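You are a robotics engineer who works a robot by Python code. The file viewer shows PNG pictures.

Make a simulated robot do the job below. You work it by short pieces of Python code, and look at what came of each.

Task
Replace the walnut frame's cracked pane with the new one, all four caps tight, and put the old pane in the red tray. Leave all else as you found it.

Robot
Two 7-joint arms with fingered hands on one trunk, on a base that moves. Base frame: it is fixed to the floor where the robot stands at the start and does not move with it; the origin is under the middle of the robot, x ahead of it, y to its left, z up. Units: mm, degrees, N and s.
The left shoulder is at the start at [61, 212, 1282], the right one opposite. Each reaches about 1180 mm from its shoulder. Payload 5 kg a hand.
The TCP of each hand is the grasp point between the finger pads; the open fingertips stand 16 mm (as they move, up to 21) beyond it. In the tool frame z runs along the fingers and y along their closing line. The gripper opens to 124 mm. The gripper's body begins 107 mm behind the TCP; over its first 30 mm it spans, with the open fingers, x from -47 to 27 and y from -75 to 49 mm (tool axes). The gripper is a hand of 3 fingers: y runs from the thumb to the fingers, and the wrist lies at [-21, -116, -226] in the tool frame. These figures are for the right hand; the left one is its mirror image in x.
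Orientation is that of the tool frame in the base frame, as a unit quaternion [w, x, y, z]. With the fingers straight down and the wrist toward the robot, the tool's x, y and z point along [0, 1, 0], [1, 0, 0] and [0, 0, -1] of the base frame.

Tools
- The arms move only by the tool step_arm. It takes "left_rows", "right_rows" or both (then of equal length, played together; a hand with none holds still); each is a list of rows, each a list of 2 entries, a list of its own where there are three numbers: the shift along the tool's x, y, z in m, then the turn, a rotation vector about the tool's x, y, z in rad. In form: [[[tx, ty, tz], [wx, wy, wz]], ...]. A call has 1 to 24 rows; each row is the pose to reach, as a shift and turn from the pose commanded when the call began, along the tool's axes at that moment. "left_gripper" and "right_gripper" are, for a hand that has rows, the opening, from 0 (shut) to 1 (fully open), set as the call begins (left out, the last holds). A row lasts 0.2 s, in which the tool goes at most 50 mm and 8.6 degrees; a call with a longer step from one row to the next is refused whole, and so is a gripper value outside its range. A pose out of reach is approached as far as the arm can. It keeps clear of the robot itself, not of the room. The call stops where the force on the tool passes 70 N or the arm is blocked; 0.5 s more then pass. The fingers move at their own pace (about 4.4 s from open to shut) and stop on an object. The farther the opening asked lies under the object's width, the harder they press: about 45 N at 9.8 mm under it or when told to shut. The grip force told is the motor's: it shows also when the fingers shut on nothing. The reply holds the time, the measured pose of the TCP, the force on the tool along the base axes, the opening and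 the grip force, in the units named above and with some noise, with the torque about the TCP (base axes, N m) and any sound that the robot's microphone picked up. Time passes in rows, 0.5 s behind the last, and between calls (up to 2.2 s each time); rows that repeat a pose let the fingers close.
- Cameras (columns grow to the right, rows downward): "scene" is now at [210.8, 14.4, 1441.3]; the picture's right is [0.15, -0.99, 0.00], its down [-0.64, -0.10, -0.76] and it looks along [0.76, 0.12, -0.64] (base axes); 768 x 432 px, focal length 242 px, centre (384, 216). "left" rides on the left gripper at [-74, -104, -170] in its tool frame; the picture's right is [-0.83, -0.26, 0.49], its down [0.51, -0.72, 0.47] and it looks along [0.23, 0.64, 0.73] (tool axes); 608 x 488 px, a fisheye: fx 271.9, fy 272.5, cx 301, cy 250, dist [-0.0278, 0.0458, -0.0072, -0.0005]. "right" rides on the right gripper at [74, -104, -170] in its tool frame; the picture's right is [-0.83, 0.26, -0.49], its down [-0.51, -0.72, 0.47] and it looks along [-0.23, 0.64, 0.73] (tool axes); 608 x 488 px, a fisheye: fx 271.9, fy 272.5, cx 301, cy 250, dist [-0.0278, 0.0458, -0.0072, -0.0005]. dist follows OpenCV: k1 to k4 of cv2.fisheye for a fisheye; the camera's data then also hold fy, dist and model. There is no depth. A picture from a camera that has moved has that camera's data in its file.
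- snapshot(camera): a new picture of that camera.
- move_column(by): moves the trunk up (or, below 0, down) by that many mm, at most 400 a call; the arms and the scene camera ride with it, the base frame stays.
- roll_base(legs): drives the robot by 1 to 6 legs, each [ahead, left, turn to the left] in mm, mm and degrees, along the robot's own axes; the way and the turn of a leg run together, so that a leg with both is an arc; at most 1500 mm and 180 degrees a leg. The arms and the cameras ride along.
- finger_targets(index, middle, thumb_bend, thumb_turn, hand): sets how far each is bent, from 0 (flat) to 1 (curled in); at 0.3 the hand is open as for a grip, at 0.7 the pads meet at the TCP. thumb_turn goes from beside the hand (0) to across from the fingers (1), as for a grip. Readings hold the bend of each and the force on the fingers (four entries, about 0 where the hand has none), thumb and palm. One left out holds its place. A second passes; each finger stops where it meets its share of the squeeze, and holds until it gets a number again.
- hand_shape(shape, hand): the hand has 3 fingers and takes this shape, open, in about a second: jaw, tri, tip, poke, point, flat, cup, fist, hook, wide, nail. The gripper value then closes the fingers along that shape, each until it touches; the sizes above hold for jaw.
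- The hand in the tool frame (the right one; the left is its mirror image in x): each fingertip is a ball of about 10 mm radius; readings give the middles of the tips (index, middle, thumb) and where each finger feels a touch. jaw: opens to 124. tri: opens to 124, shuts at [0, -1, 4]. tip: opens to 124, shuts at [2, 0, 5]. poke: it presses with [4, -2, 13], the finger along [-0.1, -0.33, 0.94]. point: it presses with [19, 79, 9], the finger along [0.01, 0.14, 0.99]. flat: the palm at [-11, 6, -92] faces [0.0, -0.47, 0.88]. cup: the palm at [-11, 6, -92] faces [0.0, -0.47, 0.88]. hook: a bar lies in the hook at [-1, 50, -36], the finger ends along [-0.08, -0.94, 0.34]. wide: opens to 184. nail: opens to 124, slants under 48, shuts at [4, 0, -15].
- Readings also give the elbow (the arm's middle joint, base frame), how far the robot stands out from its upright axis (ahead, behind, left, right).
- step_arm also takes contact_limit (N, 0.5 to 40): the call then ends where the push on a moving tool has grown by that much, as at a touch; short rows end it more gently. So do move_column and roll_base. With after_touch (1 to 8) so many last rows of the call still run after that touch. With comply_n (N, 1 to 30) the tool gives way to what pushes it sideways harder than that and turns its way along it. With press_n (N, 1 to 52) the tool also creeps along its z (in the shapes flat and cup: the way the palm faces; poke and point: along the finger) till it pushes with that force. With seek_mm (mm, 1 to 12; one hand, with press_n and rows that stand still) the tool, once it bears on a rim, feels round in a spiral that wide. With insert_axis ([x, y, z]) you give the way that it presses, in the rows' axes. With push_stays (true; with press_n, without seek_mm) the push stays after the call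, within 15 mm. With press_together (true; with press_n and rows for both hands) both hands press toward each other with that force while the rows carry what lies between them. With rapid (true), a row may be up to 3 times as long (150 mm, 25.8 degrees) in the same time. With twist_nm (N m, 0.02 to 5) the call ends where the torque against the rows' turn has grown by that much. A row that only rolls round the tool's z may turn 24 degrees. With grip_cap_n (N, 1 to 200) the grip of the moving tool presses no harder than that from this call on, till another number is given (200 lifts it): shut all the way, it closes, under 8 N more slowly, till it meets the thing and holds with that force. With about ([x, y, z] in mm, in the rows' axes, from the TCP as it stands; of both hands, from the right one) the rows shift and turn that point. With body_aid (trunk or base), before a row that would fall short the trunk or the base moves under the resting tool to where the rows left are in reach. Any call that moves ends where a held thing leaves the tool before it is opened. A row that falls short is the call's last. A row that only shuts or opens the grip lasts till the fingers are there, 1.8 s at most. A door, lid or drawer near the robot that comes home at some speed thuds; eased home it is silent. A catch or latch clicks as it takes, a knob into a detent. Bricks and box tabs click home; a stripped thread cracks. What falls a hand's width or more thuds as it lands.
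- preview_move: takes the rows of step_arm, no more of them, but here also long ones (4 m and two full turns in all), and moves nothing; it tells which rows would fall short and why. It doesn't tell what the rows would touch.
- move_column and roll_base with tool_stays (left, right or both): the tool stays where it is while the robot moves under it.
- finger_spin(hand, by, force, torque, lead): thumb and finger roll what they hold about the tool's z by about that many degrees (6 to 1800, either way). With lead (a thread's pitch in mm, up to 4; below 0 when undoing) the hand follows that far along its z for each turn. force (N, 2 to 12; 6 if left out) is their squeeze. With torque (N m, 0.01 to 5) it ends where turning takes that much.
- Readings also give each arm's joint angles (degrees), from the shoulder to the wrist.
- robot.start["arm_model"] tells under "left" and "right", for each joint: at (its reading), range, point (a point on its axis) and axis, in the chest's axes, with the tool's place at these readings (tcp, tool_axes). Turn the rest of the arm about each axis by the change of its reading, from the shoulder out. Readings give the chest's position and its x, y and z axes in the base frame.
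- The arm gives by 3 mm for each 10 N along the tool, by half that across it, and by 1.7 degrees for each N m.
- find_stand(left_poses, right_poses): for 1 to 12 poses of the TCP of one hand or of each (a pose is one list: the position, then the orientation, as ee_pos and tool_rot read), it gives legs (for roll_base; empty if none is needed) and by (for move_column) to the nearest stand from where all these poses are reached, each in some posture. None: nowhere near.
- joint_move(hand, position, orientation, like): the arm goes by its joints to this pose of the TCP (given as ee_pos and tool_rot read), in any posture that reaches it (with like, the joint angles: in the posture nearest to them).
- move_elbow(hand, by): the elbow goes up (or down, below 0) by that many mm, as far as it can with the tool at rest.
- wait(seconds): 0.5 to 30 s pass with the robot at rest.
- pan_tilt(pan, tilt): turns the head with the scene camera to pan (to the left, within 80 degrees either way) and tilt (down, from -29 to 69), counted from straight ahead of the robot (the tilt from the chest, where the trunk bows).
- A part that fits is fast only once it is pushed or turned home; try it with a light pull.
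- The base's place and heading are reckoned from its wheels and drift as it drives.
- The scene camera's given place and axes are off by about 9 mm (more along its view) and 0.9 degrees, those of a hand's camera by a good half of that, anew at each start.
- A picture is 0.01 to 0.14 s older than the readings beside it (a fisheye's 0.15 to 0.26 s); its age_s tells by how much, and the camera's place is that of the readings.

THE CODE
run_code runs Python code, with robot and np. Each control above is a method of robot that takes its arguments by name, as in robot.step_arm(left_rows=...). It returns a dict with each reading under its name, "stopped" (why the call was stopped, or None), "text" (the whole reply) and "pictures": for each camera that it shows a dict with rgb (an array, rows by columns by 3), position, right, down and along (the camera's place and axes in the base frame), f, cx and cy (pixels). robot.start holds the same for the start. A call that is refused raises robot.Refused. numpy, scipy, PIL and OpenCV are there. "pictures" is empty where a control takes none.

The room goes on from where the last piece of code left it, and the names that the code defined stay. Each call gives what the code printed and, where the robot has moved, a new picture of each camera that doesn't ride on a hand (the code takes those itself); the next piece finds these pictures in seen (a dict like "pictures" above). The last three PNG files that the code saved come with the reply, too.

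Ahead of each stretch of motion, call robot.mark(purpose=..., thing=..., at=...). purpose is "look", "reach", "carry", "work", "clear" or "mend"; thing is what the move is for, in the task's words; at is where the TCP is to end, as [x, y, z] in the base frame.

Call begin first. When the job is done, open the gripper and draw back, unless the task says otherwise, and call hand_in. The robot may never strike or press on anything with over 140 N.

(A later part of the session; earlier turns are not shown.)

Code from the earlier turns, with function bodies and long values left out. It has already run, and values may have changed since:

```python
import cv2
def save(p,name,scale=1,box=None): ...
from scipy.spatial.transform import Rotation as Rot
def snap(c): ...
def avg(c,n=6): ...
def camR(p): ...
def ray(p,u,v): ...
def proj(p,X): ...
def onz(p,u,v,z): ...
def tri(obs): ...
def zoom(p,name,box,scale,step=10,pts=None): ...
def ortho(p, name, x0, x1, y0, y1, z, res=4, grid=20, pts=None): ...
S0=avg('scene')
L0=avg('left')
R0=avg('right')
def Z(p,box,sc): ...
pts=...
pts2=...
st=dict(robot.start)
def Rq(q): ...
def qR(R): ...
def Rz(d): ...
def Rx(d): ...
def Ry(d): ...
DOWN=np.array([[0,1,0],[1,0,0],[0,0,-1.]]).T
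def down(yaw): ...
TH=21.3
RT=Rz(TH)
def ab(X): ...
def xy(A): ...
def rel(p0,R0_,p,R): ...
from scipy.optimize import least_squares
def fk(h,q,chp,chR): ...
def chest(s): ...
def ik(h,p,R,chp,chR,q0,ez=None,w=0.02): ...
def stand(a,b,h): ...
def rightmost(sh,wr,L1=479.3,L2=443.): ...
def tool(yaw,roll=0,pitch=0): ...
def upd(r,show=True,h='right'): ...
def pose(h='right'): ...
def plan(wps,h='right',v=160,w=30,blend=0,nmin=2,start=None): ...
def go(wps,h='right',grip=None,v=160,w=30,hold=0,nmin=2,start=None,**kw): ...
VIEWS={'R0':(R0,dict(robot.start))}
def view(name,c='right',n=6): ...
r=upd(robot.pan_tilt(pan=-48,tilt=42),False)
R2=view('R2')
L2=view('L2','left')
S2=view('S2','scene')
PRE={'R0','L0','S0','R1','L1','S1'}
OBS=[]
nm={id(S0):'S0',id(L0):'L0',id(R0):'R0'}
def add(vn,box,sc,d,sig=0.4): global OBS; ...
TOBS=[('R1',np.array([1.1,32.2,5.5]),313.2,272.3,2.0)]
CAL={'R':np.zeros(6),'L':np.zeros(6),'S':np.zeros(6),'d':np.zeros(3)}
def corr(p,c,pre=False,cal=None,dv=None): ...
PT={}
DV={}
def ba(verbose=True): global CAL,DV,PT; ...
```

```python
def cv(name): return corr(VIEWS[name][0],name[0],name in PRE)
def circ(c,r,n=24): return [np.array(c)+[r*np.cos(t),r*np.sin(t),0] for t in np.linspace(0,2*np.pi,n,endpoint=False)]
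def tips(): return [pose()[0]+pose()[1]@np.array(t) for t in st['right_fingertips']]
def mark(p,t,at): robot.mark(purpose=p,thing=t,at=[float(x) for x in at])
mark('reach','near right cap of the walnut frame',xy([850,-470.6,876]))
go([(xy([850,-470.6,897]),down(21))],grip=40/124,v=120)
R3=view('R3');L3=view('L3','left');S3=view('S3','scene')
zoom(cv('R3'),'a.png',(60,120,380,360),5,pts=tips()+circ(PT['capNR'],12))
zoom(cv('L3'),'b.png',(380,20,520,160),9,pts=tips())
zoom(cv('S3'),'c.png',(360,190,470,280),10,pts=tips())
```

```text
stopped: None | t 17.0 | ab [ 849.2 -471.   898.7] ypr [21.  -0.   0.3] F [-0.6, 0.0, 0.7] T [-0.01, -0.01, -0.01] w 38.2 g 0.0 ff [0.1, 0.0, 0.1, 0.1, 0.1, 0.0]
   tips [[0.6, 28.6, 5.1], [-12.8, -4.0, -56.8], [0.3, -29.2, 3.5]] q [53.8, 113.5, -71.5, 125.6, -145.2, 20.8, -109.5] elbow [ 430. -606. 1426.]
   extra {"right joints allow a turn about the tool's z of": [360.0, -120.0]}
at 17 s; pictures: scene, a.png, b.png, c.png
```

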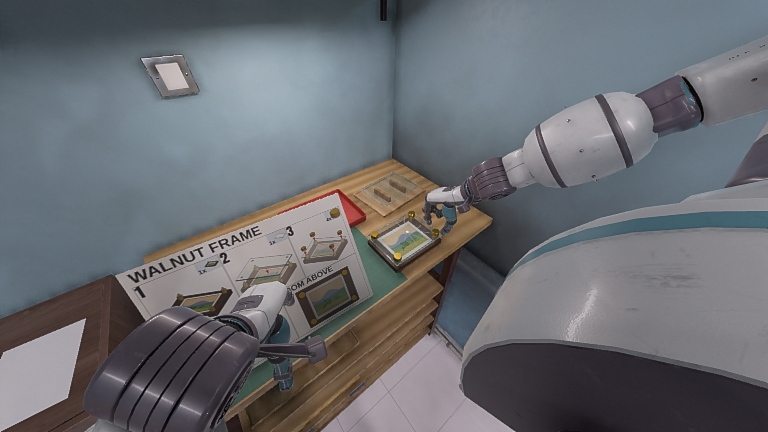

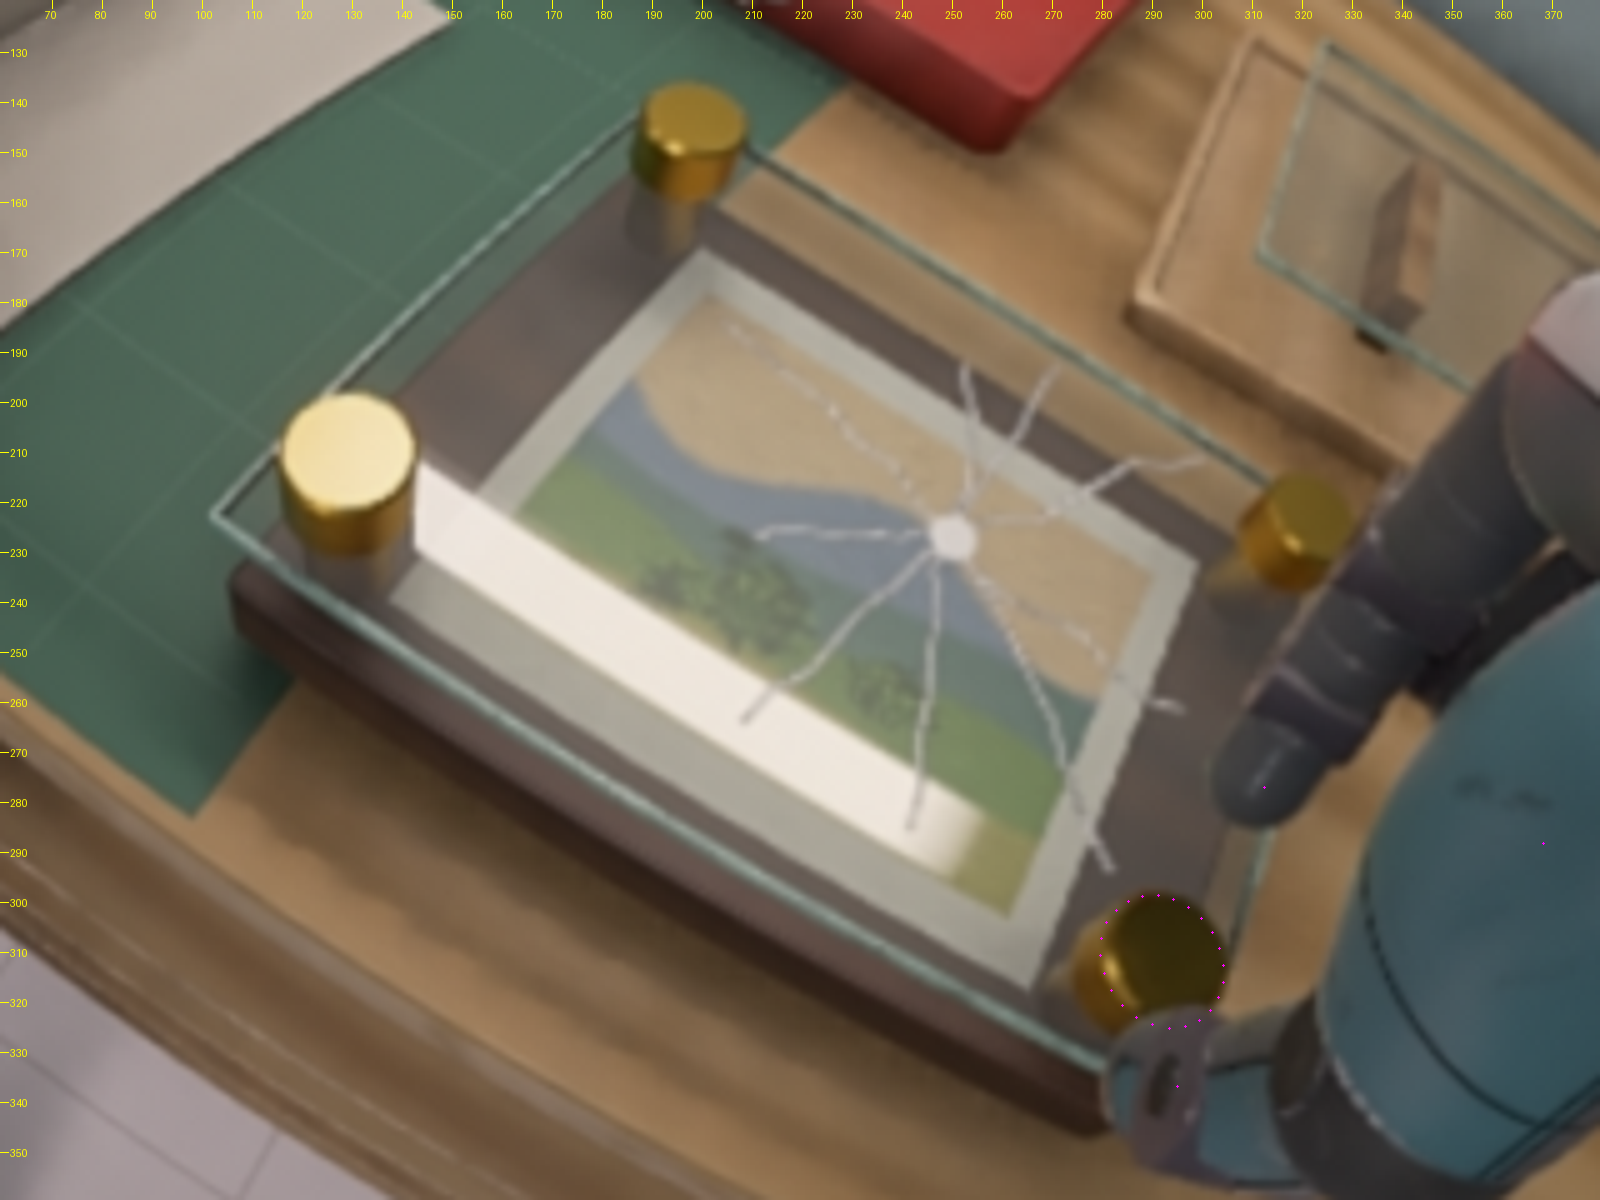

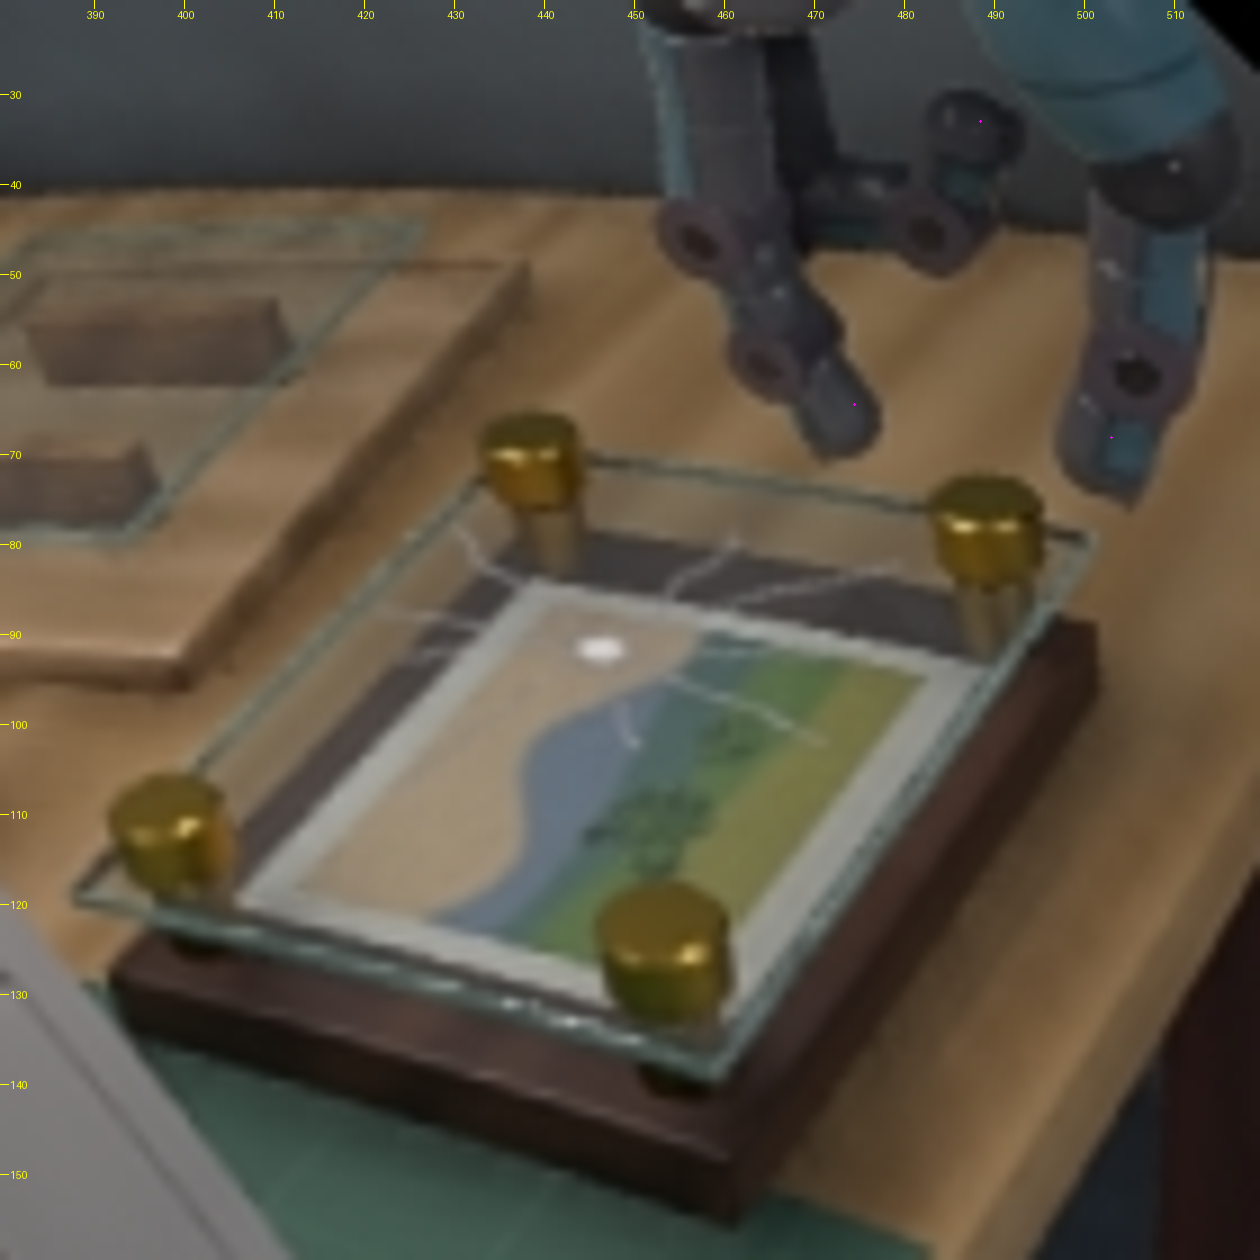

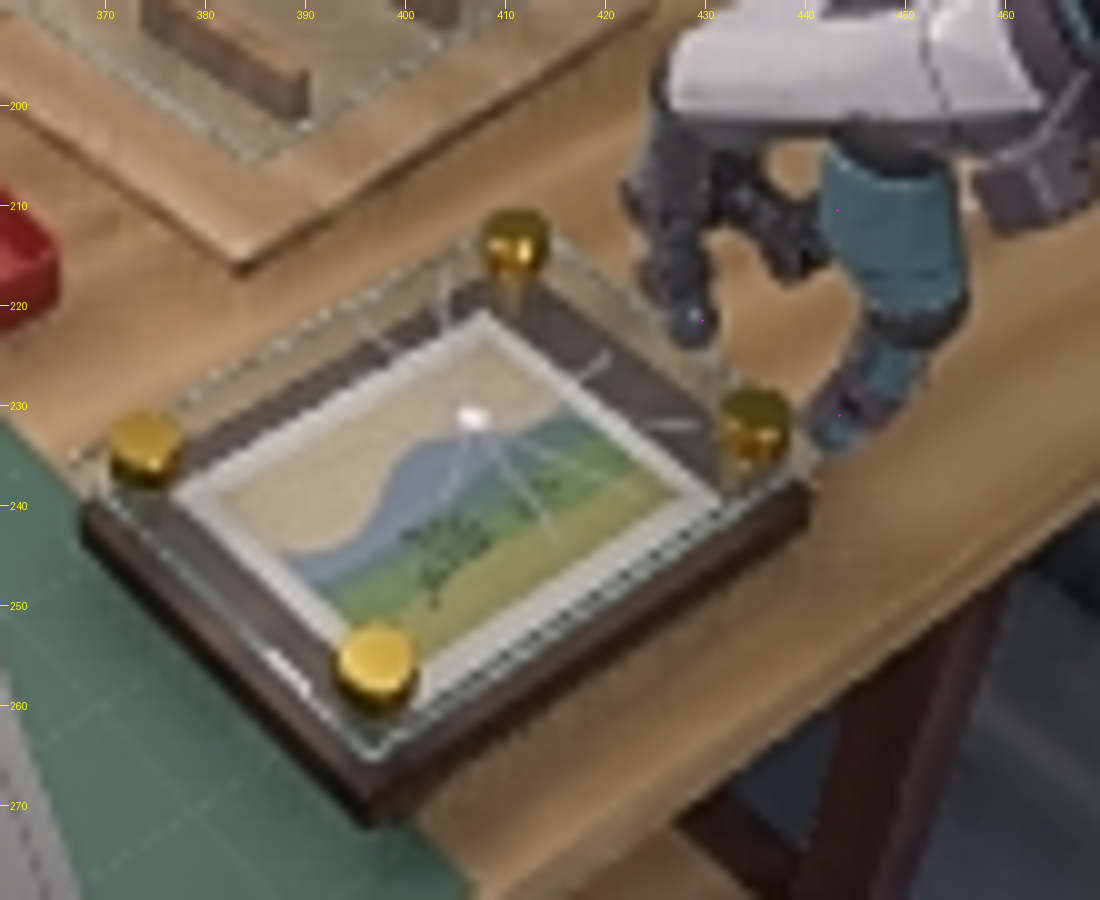

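```python
add('R3',(60,120),5,dict(capNL=(348,449),capFL=(694,122),capNR=(1164,957),paneNL=(213,516),spot=(953,538),matN=(193,818),pFL=(703,247),pFR=(1199,562),pNR=(1031,991),pNL=(388,600),iNR=(1009,918),newNL=(1260,255),newFL=(1326,45),frNLbot=(233,637)))
add('L3',(380,20),9,dict(capNL=(664,922),capNR=(988,503),capFL=(167,805),capFR=(529,437),paneNL=(716,1066),paneNR=(1093,540),paneFL=(75,895),spot=(600,649),pFL=(234,903),pFR=(531,578),iNR=(929,679),frNLbot=(735,1228),frNRbot=(1100,695)))
add('S3',(360,190),10,dict(capNL=(377,656),capFL=(145,438),capFR=(517,233),paneNL=(372,758),spot=(472,418),pFL=(173,499),pFR=(484,310)))
add('R3',(60,120),5,dict(idx3=(1259,780)));add('L3',(380,20),9,dict(idx3=(836,417)));add('S3',(360,190),10,dict(idx3=(692,323)))
ft=np.array(st['right_fingertips'])
TOBS+=[('R3',ft[0],60+1259/5-.5,120+780/5-.5,2.),('L3',ft[0],380+836/9-.5,20+417/9-.5,1.),('L3',ft[2],380+1107/9-.5,20+450/9-.5,1.),('L3',ft[1],380+975/9-.5,20+132/9-.5,1.),('S3',ft[0],360+69.2-.5,190+32.3-.5,.8)]
ba()
print(pose()[1].T@(PT['idx3']-pose()[0]))
```

```text
rms 0.5188519962006387 {'R': array([-0.33,  2.77, -5.  , -0.02,  0.31, -0.5 ]), 'L': array([-1.65,  2.86, -0.67,  0.23, -0.08,  0.87]), 'S': array([ 2.98,  3.36,  2.05,  0.23,  0.11, -0.23]), 'd': array([-4.22, -7.32, -0.37])} sd [1.12 1.02 1.7  0.13 0.15 0.16]
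c1 [ 873.3 -143.   913.7] [1.8 1.2 1.8]
c2 [ 833.1 -139.5  846.4] [1.7 1.3 2.1]
c3 [881.3 -30.  914. ] [2.  1.6 2.1]
c4 [841.4 -27.1 846.8] [1.8 1.6 2.4]
capFL [ 963.5 -307.7  876.2] [1.6 1.1 1.5]
capFR [ 962.  -470.7  876.4] [1.6 1.2 1.5]
capNL [ 849.4 -307.1  876.5] [1.4 1.  1.5]
capNR [ 847.8 -470.1  876.4] [1.4 1.1 1.5]
cardBL [848.9 226.3 825.8] [3.  4.5 5.1]
cardBR [ 817.9 -192.   823.9] [1.5 1.2 1.8]
cardTR [ 967.9 -203.2 1083.7] [1.7 1.3 1.4]
frNLbot [ 831.5 -290.4  822.5] [1.4 1.1 1.6]
frNRbot [ 831.4 -488.6  821.9] [1.8 1.4 1.9]
iNL [ 858.3 -327.5  842. ] [1.4 1.1 1.6]
iNR [ 857.6 -450.6  841.9] [1.4 1.1 1.6]
idx3 [ 880.3 -471.   891. ] [1.8 1.2 1.9]
matN [ 797.5 -305.1  818.8] [1.3 1.1 1.7]
newFL [1218.1 -427.4  854.5] [2.8 1.5 1.9]
newFR [1237.1 -625.2  854.4] [3.3 1.8 1.9]
newNL [1069.8 -439.4  854.5] [2.1 1.2 1.8]
newNR [1087.5 -638.3  854.4] [2.8 1.8 1.9]
pFL [ 965.2 -318.9  842. ] [1.6 1.1 1.6]
pFR [ 964.6 -460.1  841.9] [1.6 1.1 1.6]
pNL [ 847.1 -318.4  842. ] [1.4 1.1 1.6]
pNR [ 846.4 -460.   842. ] [1.4 1.1 1.6]
paneFL [ 981.9 -290.6  862.1] [1.6 1.1 1.5]
paneNL [ 832.  -289.4  862.1] [1.4 1.  1.5]
paneNR [ 831.  -488.6  862.1] [1.4 1.2 1.5]
spot [ 913.5 -405.1  863.2] [1.5 1.1 1.6]
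switch [1395.    -7.3 1292.5] [8.9 4.2 2.5]
tableFR [1390.4 -745.   819.4] [6.8 2.7 3.5]
L0 [ 0.06 -0.1   0.04  0.03  0.   -0.01] []
L2 [ 0.03  0.14 -0.03 -0.03  0.01  0.03] []
L3 [-0.14  0.05  0.02 -0.01 -0.04  0.02] []
R0 [ 0.   -0.15  0.06  0.03  0.   -0.01] []
R1 [-0.19  0.13 -0.13 -0.08 -0.03  0.01] []
R2 [ 0.3  -0.18  0.12  0.03  0.08  0.05] [('cardTR', array([ 0.2, -0.9]))]
R3 [-0.05  0.23 -0.12  0.01 -0.02 -0.1 ] []
S0 [ 0.06  0.01  0.01 -0.01  0.01  0.  ] []
S2 [-0.07  0.05 -0.01  0.   -0.02 -0.02] []
S3 [-0.01 -0.05  0.02  0.02 -0.01  0.01] []
[ 0.15 31.07  7.57]
at 17 s; pictures: none, as the robot has not moved
```

```python
def descend(A,R,zs,grip=None,lim=2.5,**kw):
    p0,R0_=pose(); rows=[rel(p0,R0_,xy([A[0],A[1],z]),R) for z in zs]
    a={} if grip is None else {'right_gripper':float(grip)}
    return upd(robot.step_arm(right_rows=rows,contact_limit=lim,**a,**kw))
r=descend([847.8,-470.5],down(21),[894,889,885,883,882,881,880,879,878,877,876,875,874],grip=34/124)
R4=view('R4');L4=view('L4','left')
zoom(cv('R4'),'a.png',(250,240,370,360),9,pts=tips()+circ(PT['capNR'],12))
zoom(cv('L4'),'b.png',(450,40,530,110),12,pts=tips())
```

```text
stopped: stopped in row 9 (right hand): the force on the tool changed by as much as was asked; the commanded pose now lies on the row's line, as far along as the tool got | t 19.4 | ab [ 848.9 -469.7  880.5] ypr [21.1 -0.2 -0.3] F [0.2, -0.7, -0.2] T [0.01, -0.05, 0.05] w 35.1 g 0.1 ff [0.5, 0.1, 0.0, 0.1, 0.1, 0.1]
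   tips [[1.3, 27.6, 4.3], [-12.6, -4.1, -56.1], [0.0, -28.3, 3.9]] q [56.6, 111.7, -75.3, 125.1, -149.9, 21.7, -106.9] elbow [ 430. -610. 1409.]
   extra {'right_touch': [[5.1, 28.3, 17.6], None, None], "right joints allow a turn about the tool's z of": [360.0, -120.0], 'stopped in row 9 (right hand)': "the force on the tool changed by as much as was asked; the commanded pose now lies on the row's line, as far along as the tool got"}
at 19 s; pictures: scene, a.png, b.png
```

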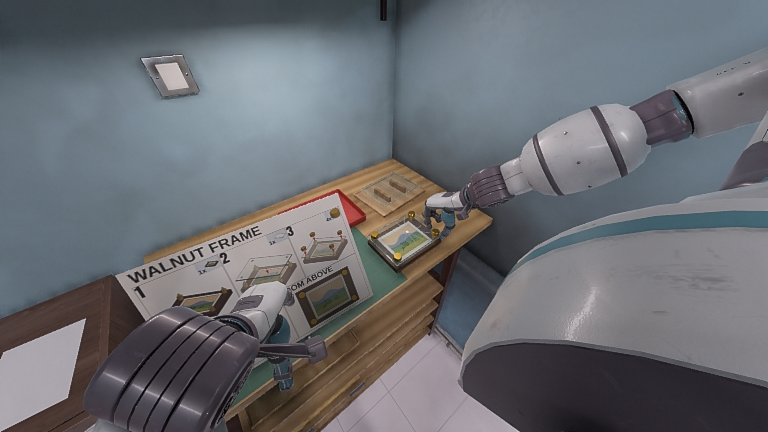

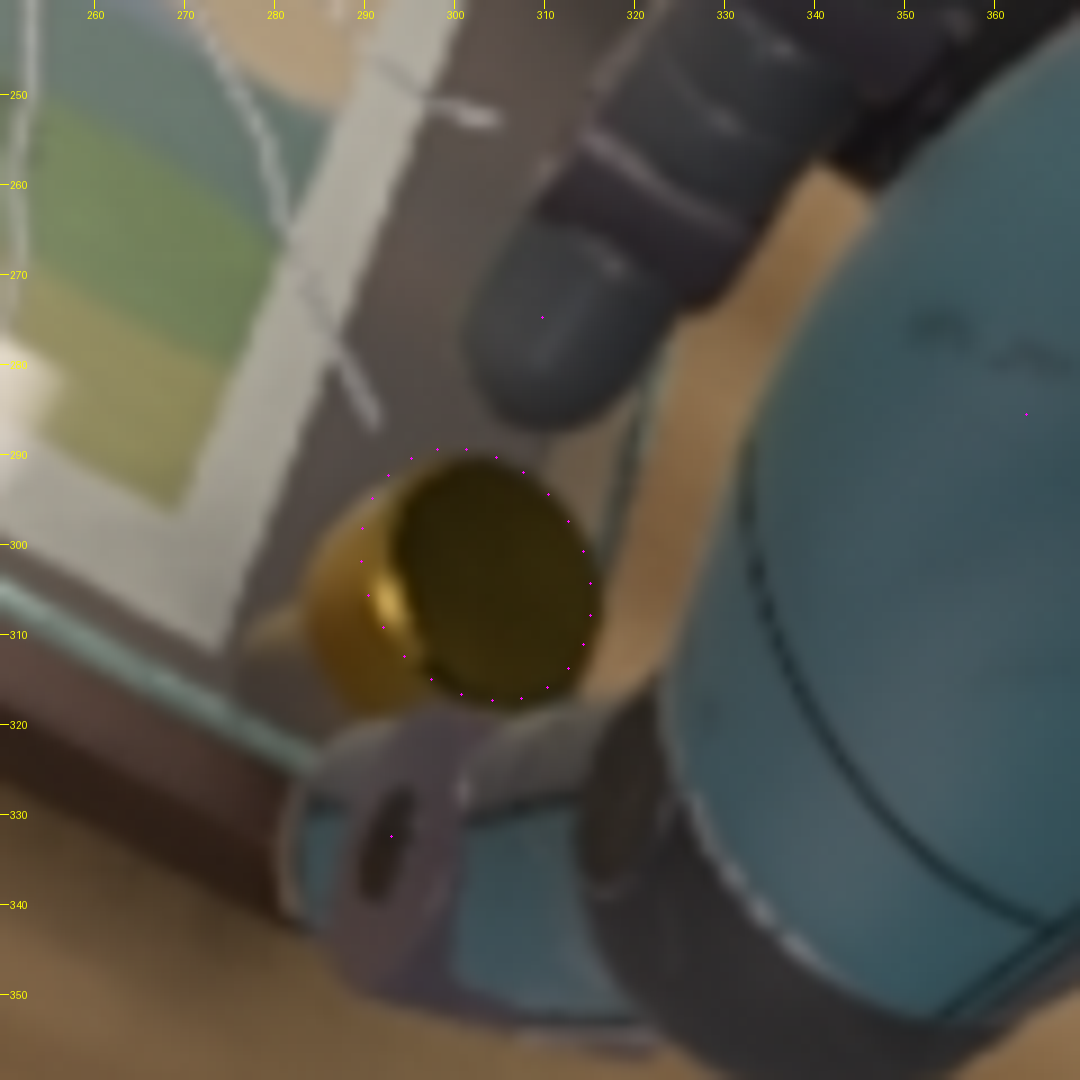

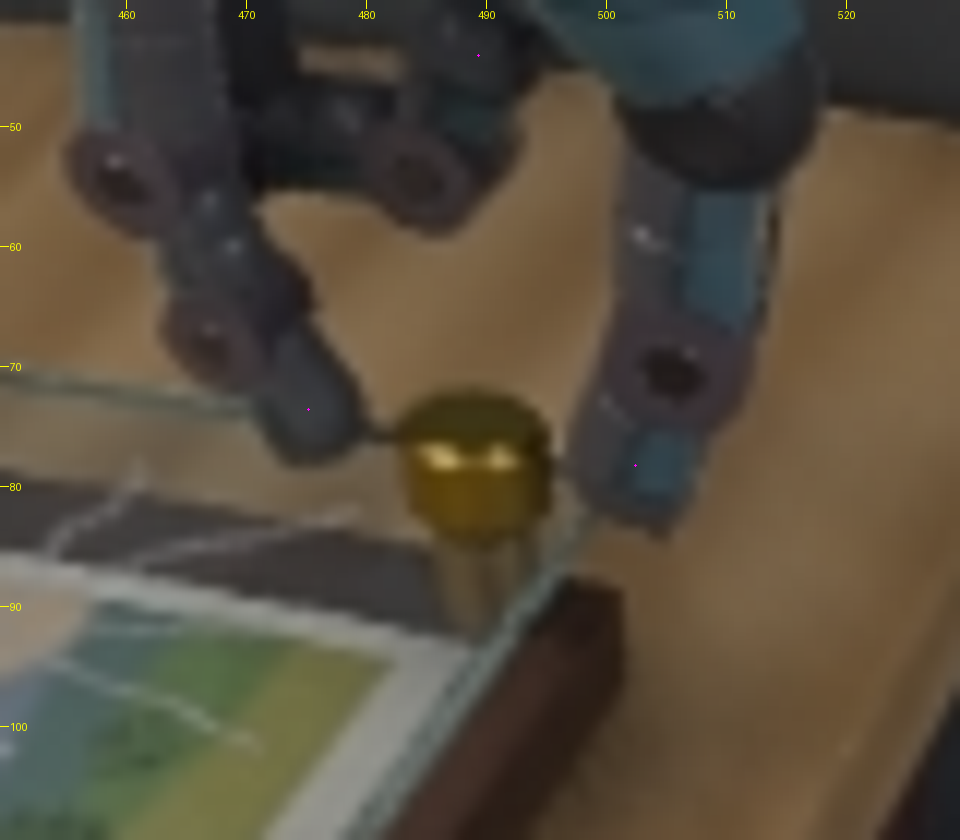

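```python
mark('work','near right cap of the walnut frame',pose()[0]+[0,0,4])
r=upd(robot.finger_spin(hand='right',by=-360,force=8,lead=-1.25))
print(r['text'][-400:])
R5=view('R5');L5=view('L5','left')
zoom(cv('R5'),'a.png',(250,240,370,360),9,pts=tips()+circ(PT['capNR'],12)+[PT['pNR'],PT['iNR']])
zoom(cv('L5'),'b.png',(450,40,530,110),12,pts=tips())
```

```text
stopped: the grip shut on nothing | t 49.6 | ab [ 848.8 -472.1  893. ] ypr [-17.8   1.    1.4] F [2.8, 0.4, -0.3] T [0.02, 0.0, -0.01] w 0.0 g 8.4 ff [0.1, 0.0, 0.1, 0.0, 0.1, 0.0]
   tips [[3.7, 7.9, 5.4], [-11.6, -2.6, -70.1], [-0.1, -7.2, 2.0]] q [74.8, 106.9, -83.9, 131.0, -145.0, 57.5, -81.0] elbow [ 425. -624. 1350.]
   extra {'left_mean force': [-0.01, 0.04, 0.1], 'right_mean force': [3.06, -1.21, 1.03], 'fingers rolled': -197.0, 'strokes': 3}
 -81.0]
right_elbow: [622.5, -426.9, 1350.0]
trunk travel left (down, up): [-473.0, 91.0]
robot x, y, heading: [294.8, 172.5, 29.9]
stands out: [523.0, 260.0, 394.0, 758.0]
chest position: [333.4, 192.8, 1289.8]
chest axes: [[0.7944, 0.462, -0.3943], [-0.5027, 0.8644, 0.0001], [0.3409, 0.1981, 0.919]]
head pan, tilt: [-48.0, 42.0]
fingers rolled: -197.0
strokes: 3
stopped: the grip shut on nothing
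at 50 s; pictures: scene, a.png, b.png
```

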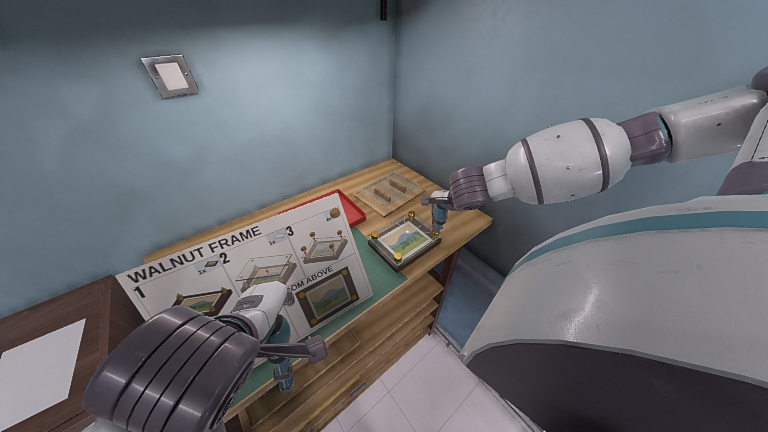

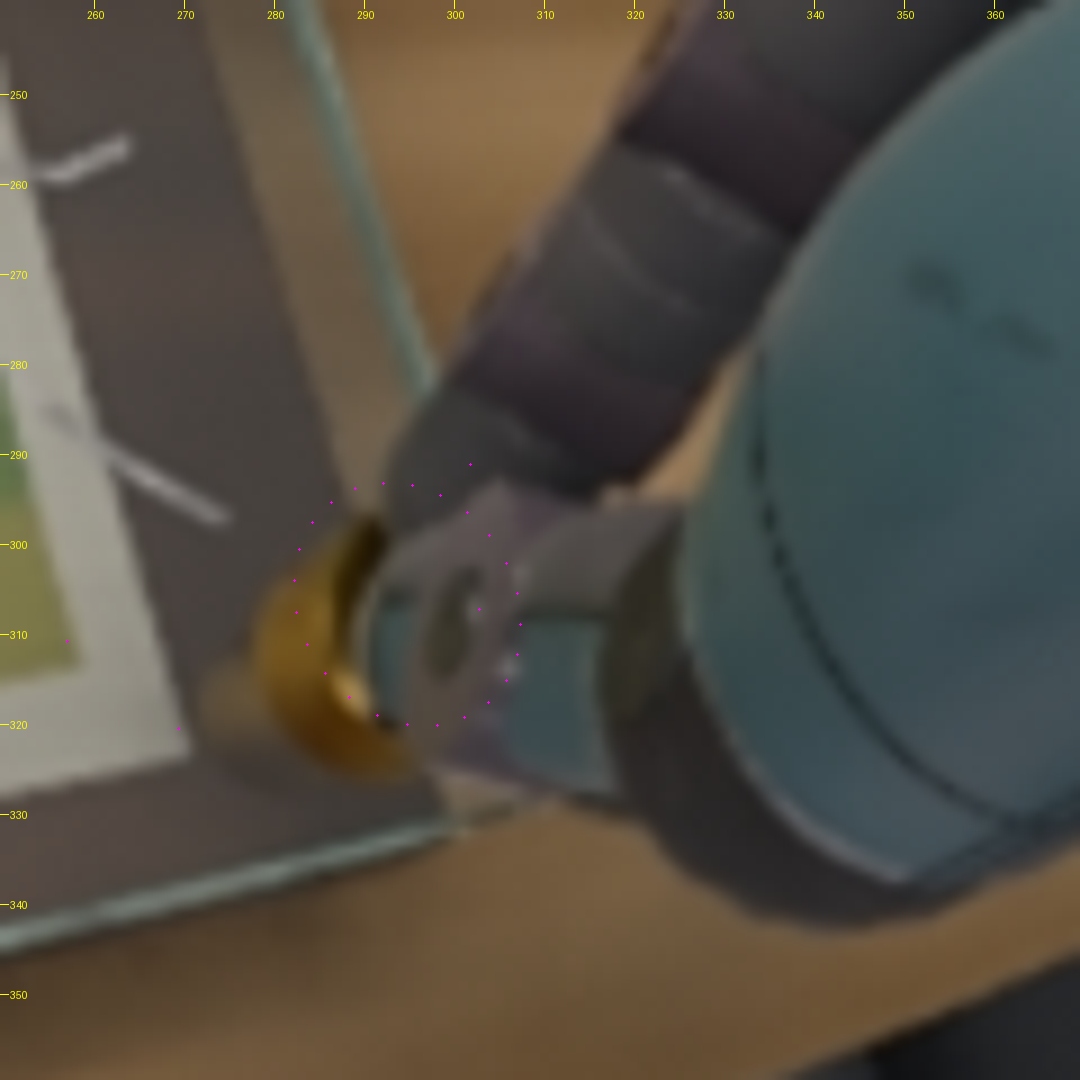

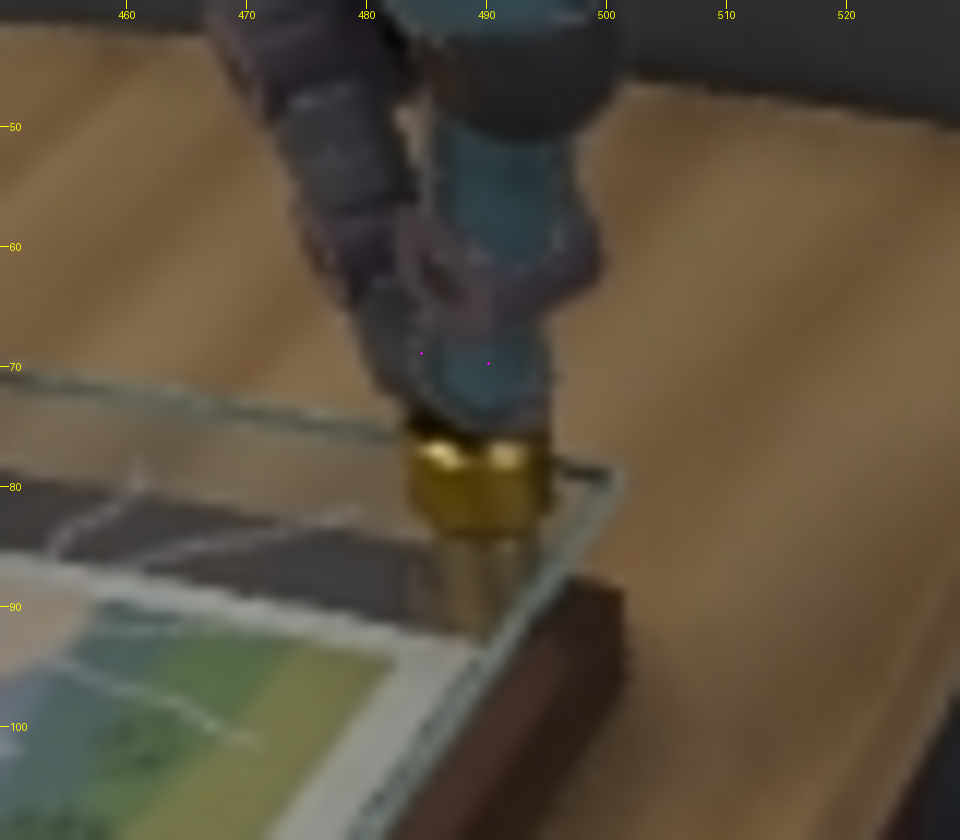

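```python
def shift(pa,pb,box,up=8):
    g=lambda p:cv2.resize(p['rgb'].astype(np.float32),None,fx=up,fy=up,interpolation=cv2.INTER_CUBIC)
    m=6
    A=g({'rgb':pa['rgb'][box[1]-m:box[3]+m,box[0]-m:box[2]+m]});B=g({'rgb':pb['rgb'][box[1]-m:box[3]+m,box[0]-m:box[2]+m]})
    t=A[m*up:-m*up,m*up:-m*up]; c=cv2.matchTemplate(B,t,cv2.TM_CCOEFF_NORMED); y,x=np.unravel_index(c.argmax(),c.shape)
    return np.array([x/up-m,y/up-m]),round(float(c.max()),3)
print('cap',shift(L4,L5,(484,80,495,88)),'frameNR',shift(L4,L5,(478,90,505,105)),'NL',shift(L4,L5,(440,115,470,158)),'FL',shift(L4,L5,(385,100,412,135)))
p0,Rc=pose()
for nm_,A_ in [('NR',PT['capNR']),('FR',PT['capFR']),('NL',PT['capNL']),('FL',PT['capFL'])]:
    print(nm_)
    q=np.array(st['right_joint angles'])
    for ph in [-100,-70,-40,-20,0,20,40,60,80,100]:
        q,e,o=ik('right',A_+[0,0,4],down(TH+ph),*chest(st),q,ez=1330,w=0.002)
        print('  ',ph,q.round(),round(e,1),ab(o[3]).round())
```

```text
cap (array([ 0.12, -0.12]), 0.932) frameNR (array([0.12, 0.  ]), 0.994) NL (array([0.38, 0.  ]), 0.993) FL (array([0.25, 0.  ]), 0.991)
NR
   -100 [   1.   99.   -8.  124. -120.   93.  -28.] 0.0 [ 562. -607. 1330.]
   -70 [  51.   99.  -60.  130. -138.   81.  -52.] 0.0 [ 500. -620. 1330.]
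   -40 [  81.  105.  -91.  131. -149.   61.  -79.] 0.0 [ 428. -625. 1330.]
   -20 [  88.  109.  -98.  129. -147.   44. -101.] 0.0 [ 391. -623. 1330.]
   0 [  91.  111.  -99.  125. -133.   30. -132.] 0.0 [ 373. -621. 1330.]
   20 [  84.  110.  -94.  121. -105.   21. -172.] 10.0 [ 386. -621. 1345.]
   40 [  26.  114.  -56.  113. -164.  -16. -118.] 14.6 [ 512. -589. 1453.]
   60 [   8.  118.  -43.  107. -164.  -32. -129.] 14.2 [ 575. -565. 1469.]
   80 [  -8.  123.  -34.  101. -164.  -46. -142.] 14.4 [ 645. -530. 1478.]
   100 [ -20.  131.  -30.   96. -164.  -56. -156.] 14.9 [ 713. -481. 1480.]
FR
   -100 [ 142.   74. -147.  109. -114.   90.  -33.] 0.1 [ 648. -573. 1329.]
   -70 [ 145.   83. -147.  116. -133.   83.  -59.] 3.2 [ 582. -603. 1294.]
   -40 [  24.   98.  -31.  118. -141.   59.  -80.] 0.0 [ 535. -614. 1330.]
   -20 [  50.   99.  -57.  117. -140.   44. -101.] 0.0 [ 503. -620. 1330.]
   0 [  60.  100.  -67.  113. -126.   29. -131.] 0.0 [ 487. -622. 1330.]
   20 [  52.  100.  -60.  109.  -98.   21. -172.] 11.2 [ 495. -620. 1339.]
   40 [  -2.  115.  -27.  100. -164.  -20. -109.] 12.3 [ 606. -566. 1439.]
   60 [ -13.  119.  -21.   93. -164.  -37. -121.] 11.6 [ 654. -541. 1443.]
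   80 [ -23.  125.  -17.   86. -164.  -52. -134.] 11.7 [ 708. -506. 1442.]
   100 [ -31.  133.  -17.   80. -164.  -64. -148.] 12.0 [ 761. -460. 1438.]
NL
   -100 [ 134.   67. -141.  130. -110.   97.   -7.] 0.0 [ 701. -542. 1330.]
   -70 [ 138.   73. -147.  137. -131.   94.  -31.] 0.7 [ 658. -569. 1321.]
   -40 [ 138.   86. -147.  141. -150.   84.  -63.] 5.5 [ 568. -608. 1278.]
   -20 [  23.   98.  -36.  141. -156.   64.  -77.] 0.0 [ 534. -614. 1330.]
   0 [  57.  100.  -69.  139. -155.   47.  -99.] 0.0 [ 488. -622. 1330.]
   20 [  69.  102.  -80.  135. -141.   31. -129.] 0.0 [ 465. -624. 1330.]
   40 [  62.  102.  -72.  130. -111.   22. -172.] 4.5 [ 473. -622. 1339.]
   60 [   2.  117.  -29.  124. -164.  -10. -124.] 16.2 [ 598. -562. 1457.]
   80 [ -10.  125.  -21.  118. -164.  -26. -135.] 16.0 [ 662. -518. 1482.]
   100 [ -19.  134.  -18.  112. -164.  -39. -148.] 16.2 [ 726. -458. 1498.]
FL
   -100 [ 129.   60. -134.  114. -106.   95.  -16.] 0.0 [ 747. -506. 1330.]
   -70 [ 133.   66. -138.  122. -125.   88.  -38.] 0.0 [ 710. -536. 1330.]
   -40 [ 140.   73. -147.  127. -141.   74.  -63.] 0.3 [ 652. -572. 1326.]
   -20 [ 142.   81. -147.  127. -146.   62.  -85.] 2.5 [ 601. -596. 1302.]
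   0 [ 144.   87. -147.  125. -142.   49. -110.] 4.9 [ 561. -610. 1281.]
   20 [ 146.   89. -147.  121. -125.   37. -143.] 6.2 [ 542. -614. 1270.]
   40 [ 145.   87. -147.  118. -108.   32. -172.] 23.9 [ 555. -611. 1278.]
   60 [ 141.   82. -147.  120. -118.   28. -172.] 93.3 [ 594. -599. 1296.]
   80 [ 136.   77. -147.  121. -130.   23. -172.] 159.1 [ 631. -584. 1303.]
   100 [ 118.   62. -147.   75. -164.  -63. -141.] 193.7 [ 736. -519. 1271.]
at 50 s; pictures: none, as the robot has not moved
```

```python
import time
mark('mend','near right cap of the walnut frame',xy([848,-470.5,881]))
go([(xy([848,-470.5,910]),down(TH-50))],grip=20/124,v=60)
upd(robot.hand_shape(shape='tri',hand='right'))
R6=view('R6')
go([(xy([848,-470.5,899]),down(TH-90))],grip=38/124,v=60,w=18,hold=1)
R7=view('R7');L7=view('L7','left')
save(R7,'a.png',2)
zoom(cv('L7'),'b.png',(440,20,540,110),10,pts=tips())
```

```text
stopped: None | t 50.8 | ab [ 846.6 -468.9  913. ] ypr [-28.6  -0.1   0.1] F [0.3, 0.1, -0.2] T [-0.05, -0.01, 0.02] w 20.5 g 0.0 ff [0.1, 0.0, 0.0, 0.0, 0.1, 0.1]
   tips [[2.4, 20.3, 4.6], [-12.0, -3.5, -57.4], [-0.7, -21.2, 3.4]] q [75.7, 104.9, -81.3, 133.0, -142.8, 69.7, -72.9] elbow [ 438. -622. 1340.]
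   extra {"right joints allow a turn about the tool's z of": [280.0, -60.0]}
stopped: None | t 51.7 | ab [ 846.7 -469.   912.6] ypr [-28.6  -0.2  -0. ] F [0.1, 0.7, 0.3] T [0.01, 0.01, 0.03] w 115.8 g 0.0 ff [0.0, 0.0, 0.0, 0.0, 0.0, 0.0]
   tips [[10.7, 70.4, 3.2], [-13.6, 66.1, 4.8], [-0.1, -71.9, 2.3]] q [75.7, 104.9, -81.3, 133.0, -142.8, 69.8, -73.0] elbow [ 435. -625. 1341.]
stopped: None | t 55.3 | ab [ 848.7 -472.   897.1] ypr [-68.7   0.1  -0. ] F [0.4, 1.2, 0.3] T [0.01, -0.01, 0.03] w 38.2 g 0.1 ff [0.1, 0.0, 0.0, 0.0, 0.1, 0.0]
   tips [[12.0, 28.6, 4.9], [-12.1, 28.7, 4.6], [0.1, -30.7, 2.4]] q [76.3, 93.9, -77.5, 127.2, -128.9, 96.5, -41.8] elbow [ 510. -620. 1286.]
   extra {"right joints allow a turn about the tool's z of": [240.0, -210.0]}
at 55 s; pictures: scene, a.png, b.png
```

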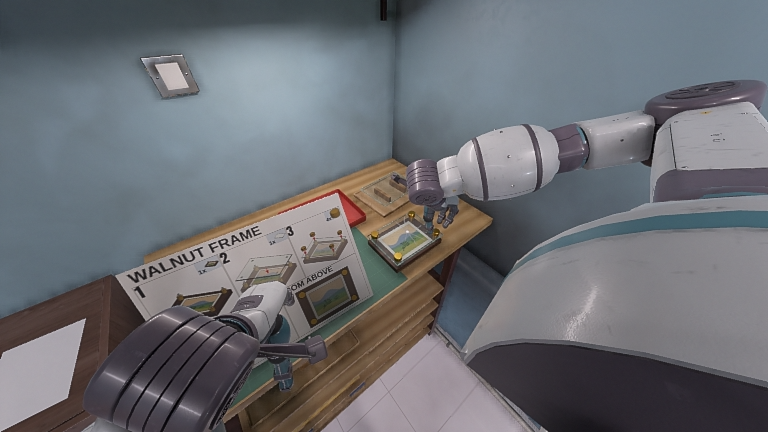

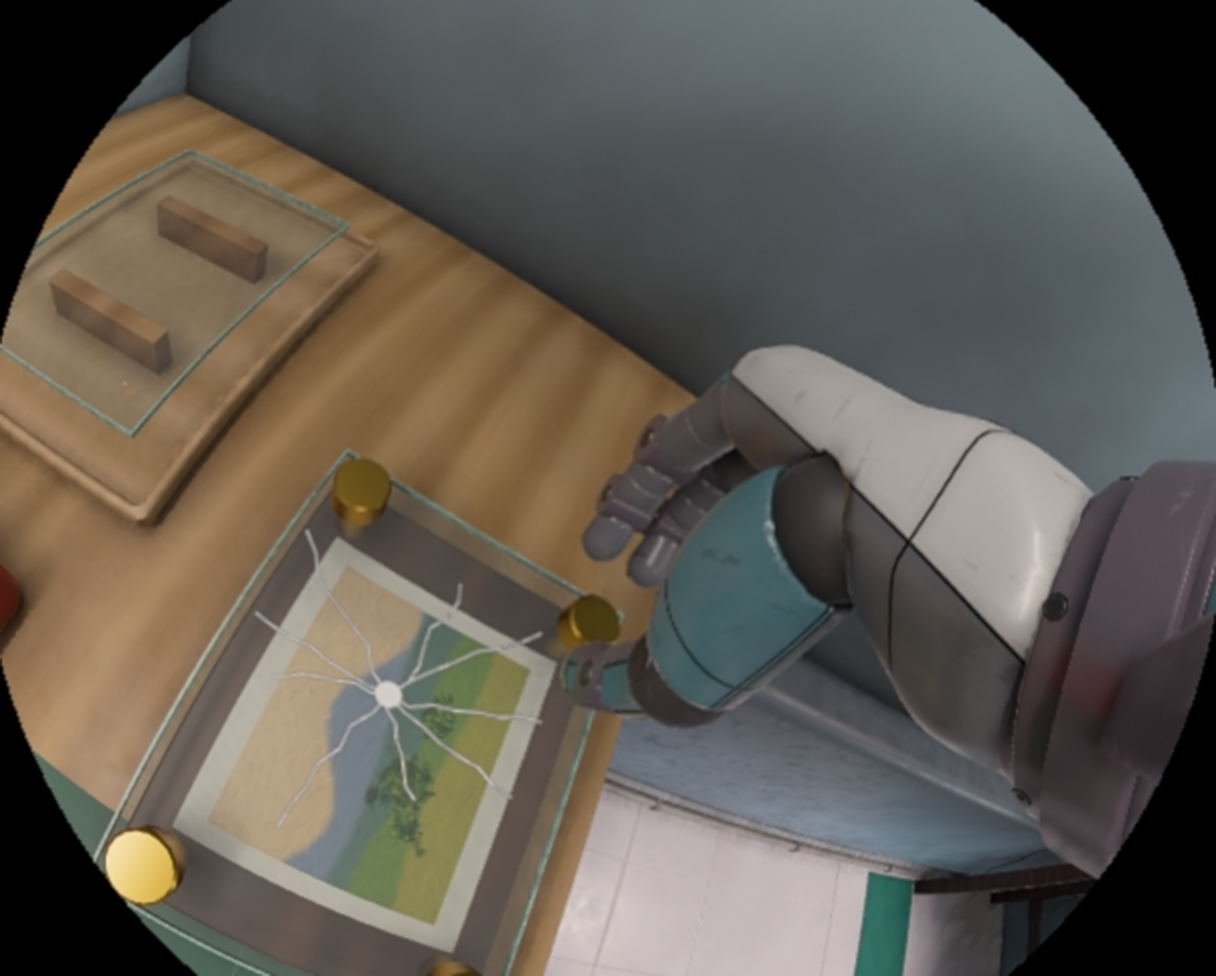

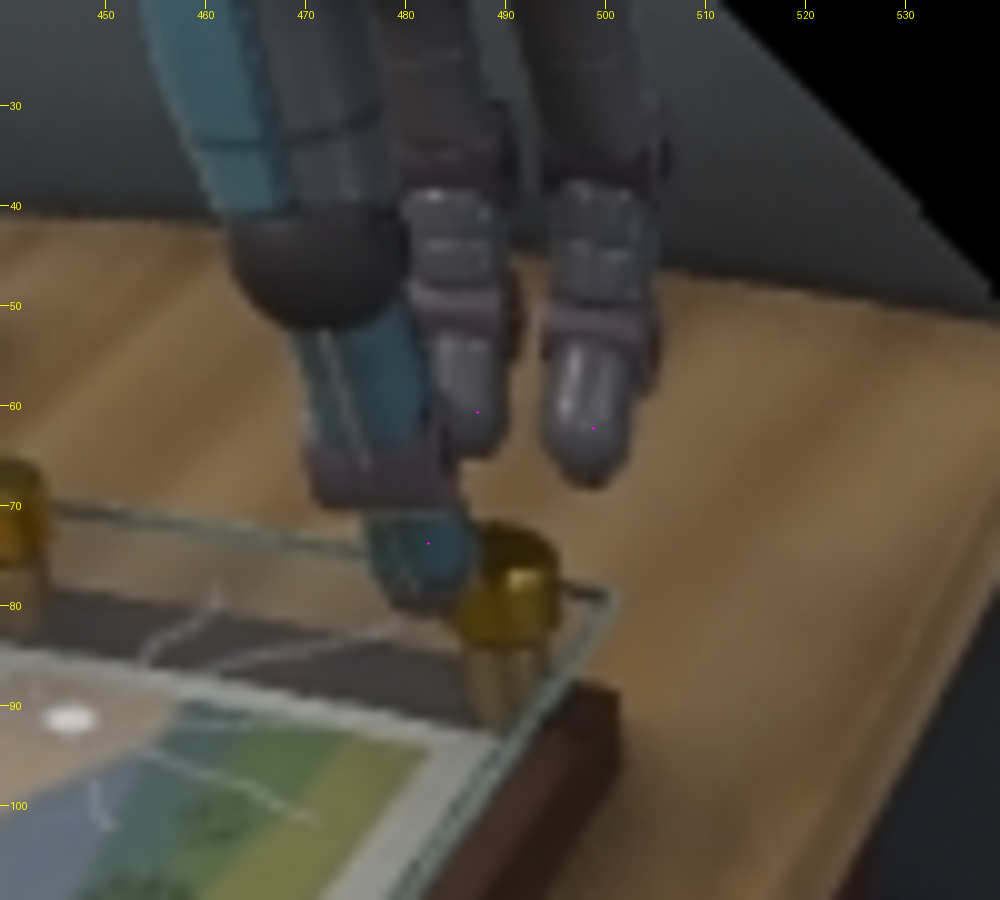

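```python
from scipy.ndimage import map_coordinates,gaussian_filter1d
def cmdpose(n=10,amp=60,h='right'):
    rng=np.random.default_rng(1); p0,R0_=pose(h); ft=np.array(st[h+'_fingertips']); D=[];Y=[]
    for i in range(n):
        d=rng.uniform(-amp,amp,3)
        r=robot.preview_move(**{h+'_rows':[[list(map(float,d/1000)),[0,0,0]]]})
        if 'every row is in reach' in r:
            D.append(ft+d);Y.append(r[h+' fingertips at the last pose, as now bent (base frame)'])
    D=np.concatenate(D);Y=np.concatenate(Y)
    s=least_squares(lambda x:(D@(Rot.from_rotvec(x[3:]).as_matrix()@R0_).T+p0+x[:3]-Y).ravel(),np.zeros(6))
    return p0+s.x[:3],Rot.from_rotvec(s.x[3:]).as_matrix()@R0_,np.std(s.fun),len(D)
t0=time.time();c=cmdpose();print(time.time()-t0,ab(c[0]),Rot.from_matrix(c[1]@DOWN.T).as_euler('ZXY',degrees=True),c[2:],ab(pose()[0]))
def rect_samples(ha,hb,step=3,margin=4):
    out=[]
    for s in (-1,1):
        for t in np.arange(-hb+margin,hb-margin,step): out.append((s,t/hb,s,0))
        for t in np.arange(-ha+margin,ha-margin,step): out.append((t/ha,s,0,s))
    return np.array(out)
def fr2w(F,L):  # F=(a,b,yaw) bench axes ; L local (a,b,z)
    return (np.asarray(L,float)@Rz(F[2]).T+[F[0],F[1],0])@RT.T
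def paper_edges(p,F,G,rng_=4):
    ha,hb,z=G; S=rect_samples(ha,hb); L=np.c_[S[:,0]*ha,S[:,1]*hb,np.full(len(S),z)]
    uv=proj(p,fr2w(F,L)); tg=proj(p,fr2w(F,L+np.c_[-S[:,3],S[:,2],0*S[:,0]]))-uv; ou=proj(p,fr2w(F,L+np.c_[S[:,2:4],0*S[:,0]]))-uv
    tg/=np.linalg.norm(tg,axis=1)[:,None]; n=np.c_[-tg[:,1],tg[:,0]]; n*=np.sign((n*ou).sum(1))[:,None]
    g=p['rgb'][...,1].astype(float); ts=np.arange(-rng_-2,rng_+2.01,.1); res=[]
    for i in range(len(S)):
        if not(8<uv[i,0]<g.shape[1]-8 and 8<uv[i,1]<g.shape[0]-8): continue
        pr=np.mean([map_coordinates(g,[uv[i,1]+ts*n[i,1]+k*tg[i,1],uv[i,0]+ts*n[i,0]+k*tg[i,0]],order=1) for k in(-1,0,1)],0)
        d=-gaussian_filter1d(pr,6,order=1)*10; j=20+np.argmax(d[20:-20])
        if j in(20,len(ts)-21) or d[j]<10: continue
        e=uv[i]+ts[j]*n[i]
        ci=p['rgb'][int(round(e[1]-2.2*n[i,1])),int(round(e[0]-2.2*n[i,0]))].astype(float); co=p['rgb'][int(round(e[1]+2.2*n[i,1])),int(round(e[0]+2.2*n[i,0]))].astype(float)
        if abs(ci[0]/ci[1]-1.03)>.09 or not(.8<ci[2]/ci[1]<1.05) or co[1]>.75*ci[1] or co[0]<co[1]*1.03 or ci[1]>205: continue
        res.append([*S[i,:2],*e,*n[i]])
    return np.array(res)
def edge_res(p,E,F,G): return ((proj(p,fr2w(F,np.c_[E[:,0]*G[0],E[:,1]*G[1],np.full(len(E),G[2])]))-E[:,2:4])*E[:,4:6]).sum(1)
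def track(p,F,G,rngs=(6,2)):
    for rg in rngs:
        E=paper_edges(p,F,G,rg); s=least_squares(lambda f:edge_res(p,E,f,G),F,loss='cauchy',f_scale=.3 if rg<3 else 1); F=s.x
    return F,E,np.median(np.abs(s.fun))
G=np.array([59.1,70.7,842.]); F=np.array([905.8,-389.3,-0.3])
EDG={}
for v in ['R0','R1','R2','R3','R4','R5','R6','R7','L3','L4','L5','L7']:
    f_,E,m=track(cv(v),F,G); EDG[v]=E; print(v,f_,len(E),round(m,2))
```

```text
0.9257035255432129 [ 848.91 -470.86  896.8 ] [-68.8   -0.15  -0.03] (np.float64(0.3888194644908251), 30) [ 848.71 -472.04  897.1 ]
R0 [ 905.64 -389.26   -0.55] 164 0.19
R1 [ 906.25 -389.58   -0.33] 157 0.11
R2 [ 904.73 -388.72   -0.31] 157 0.09
R3 [ 906.18 -389.23   -0.46] 157 0.11
R4 [ 905.38 -389.96   -0.41] 155 0.14
R5 [ 902.49 -390.14   -0.2 ] 156 0.09
R6 [ 902.24 -390.33   -0.1 ] 156 0.16
R7 [ 902.37 -389.06   -0.13] 162 0.18
L3 [ 905.87 -389.94   -0.38] 105 0.07
L4 [ 906.25 -390.1    -0.39] 95 0.05
L5 [ 905.79 -390.68   -0.22] 106 0.08
L7 [ 905.91 -390.61   -0.1 ] 76 0.05
at 55 s; pictures: scene
```

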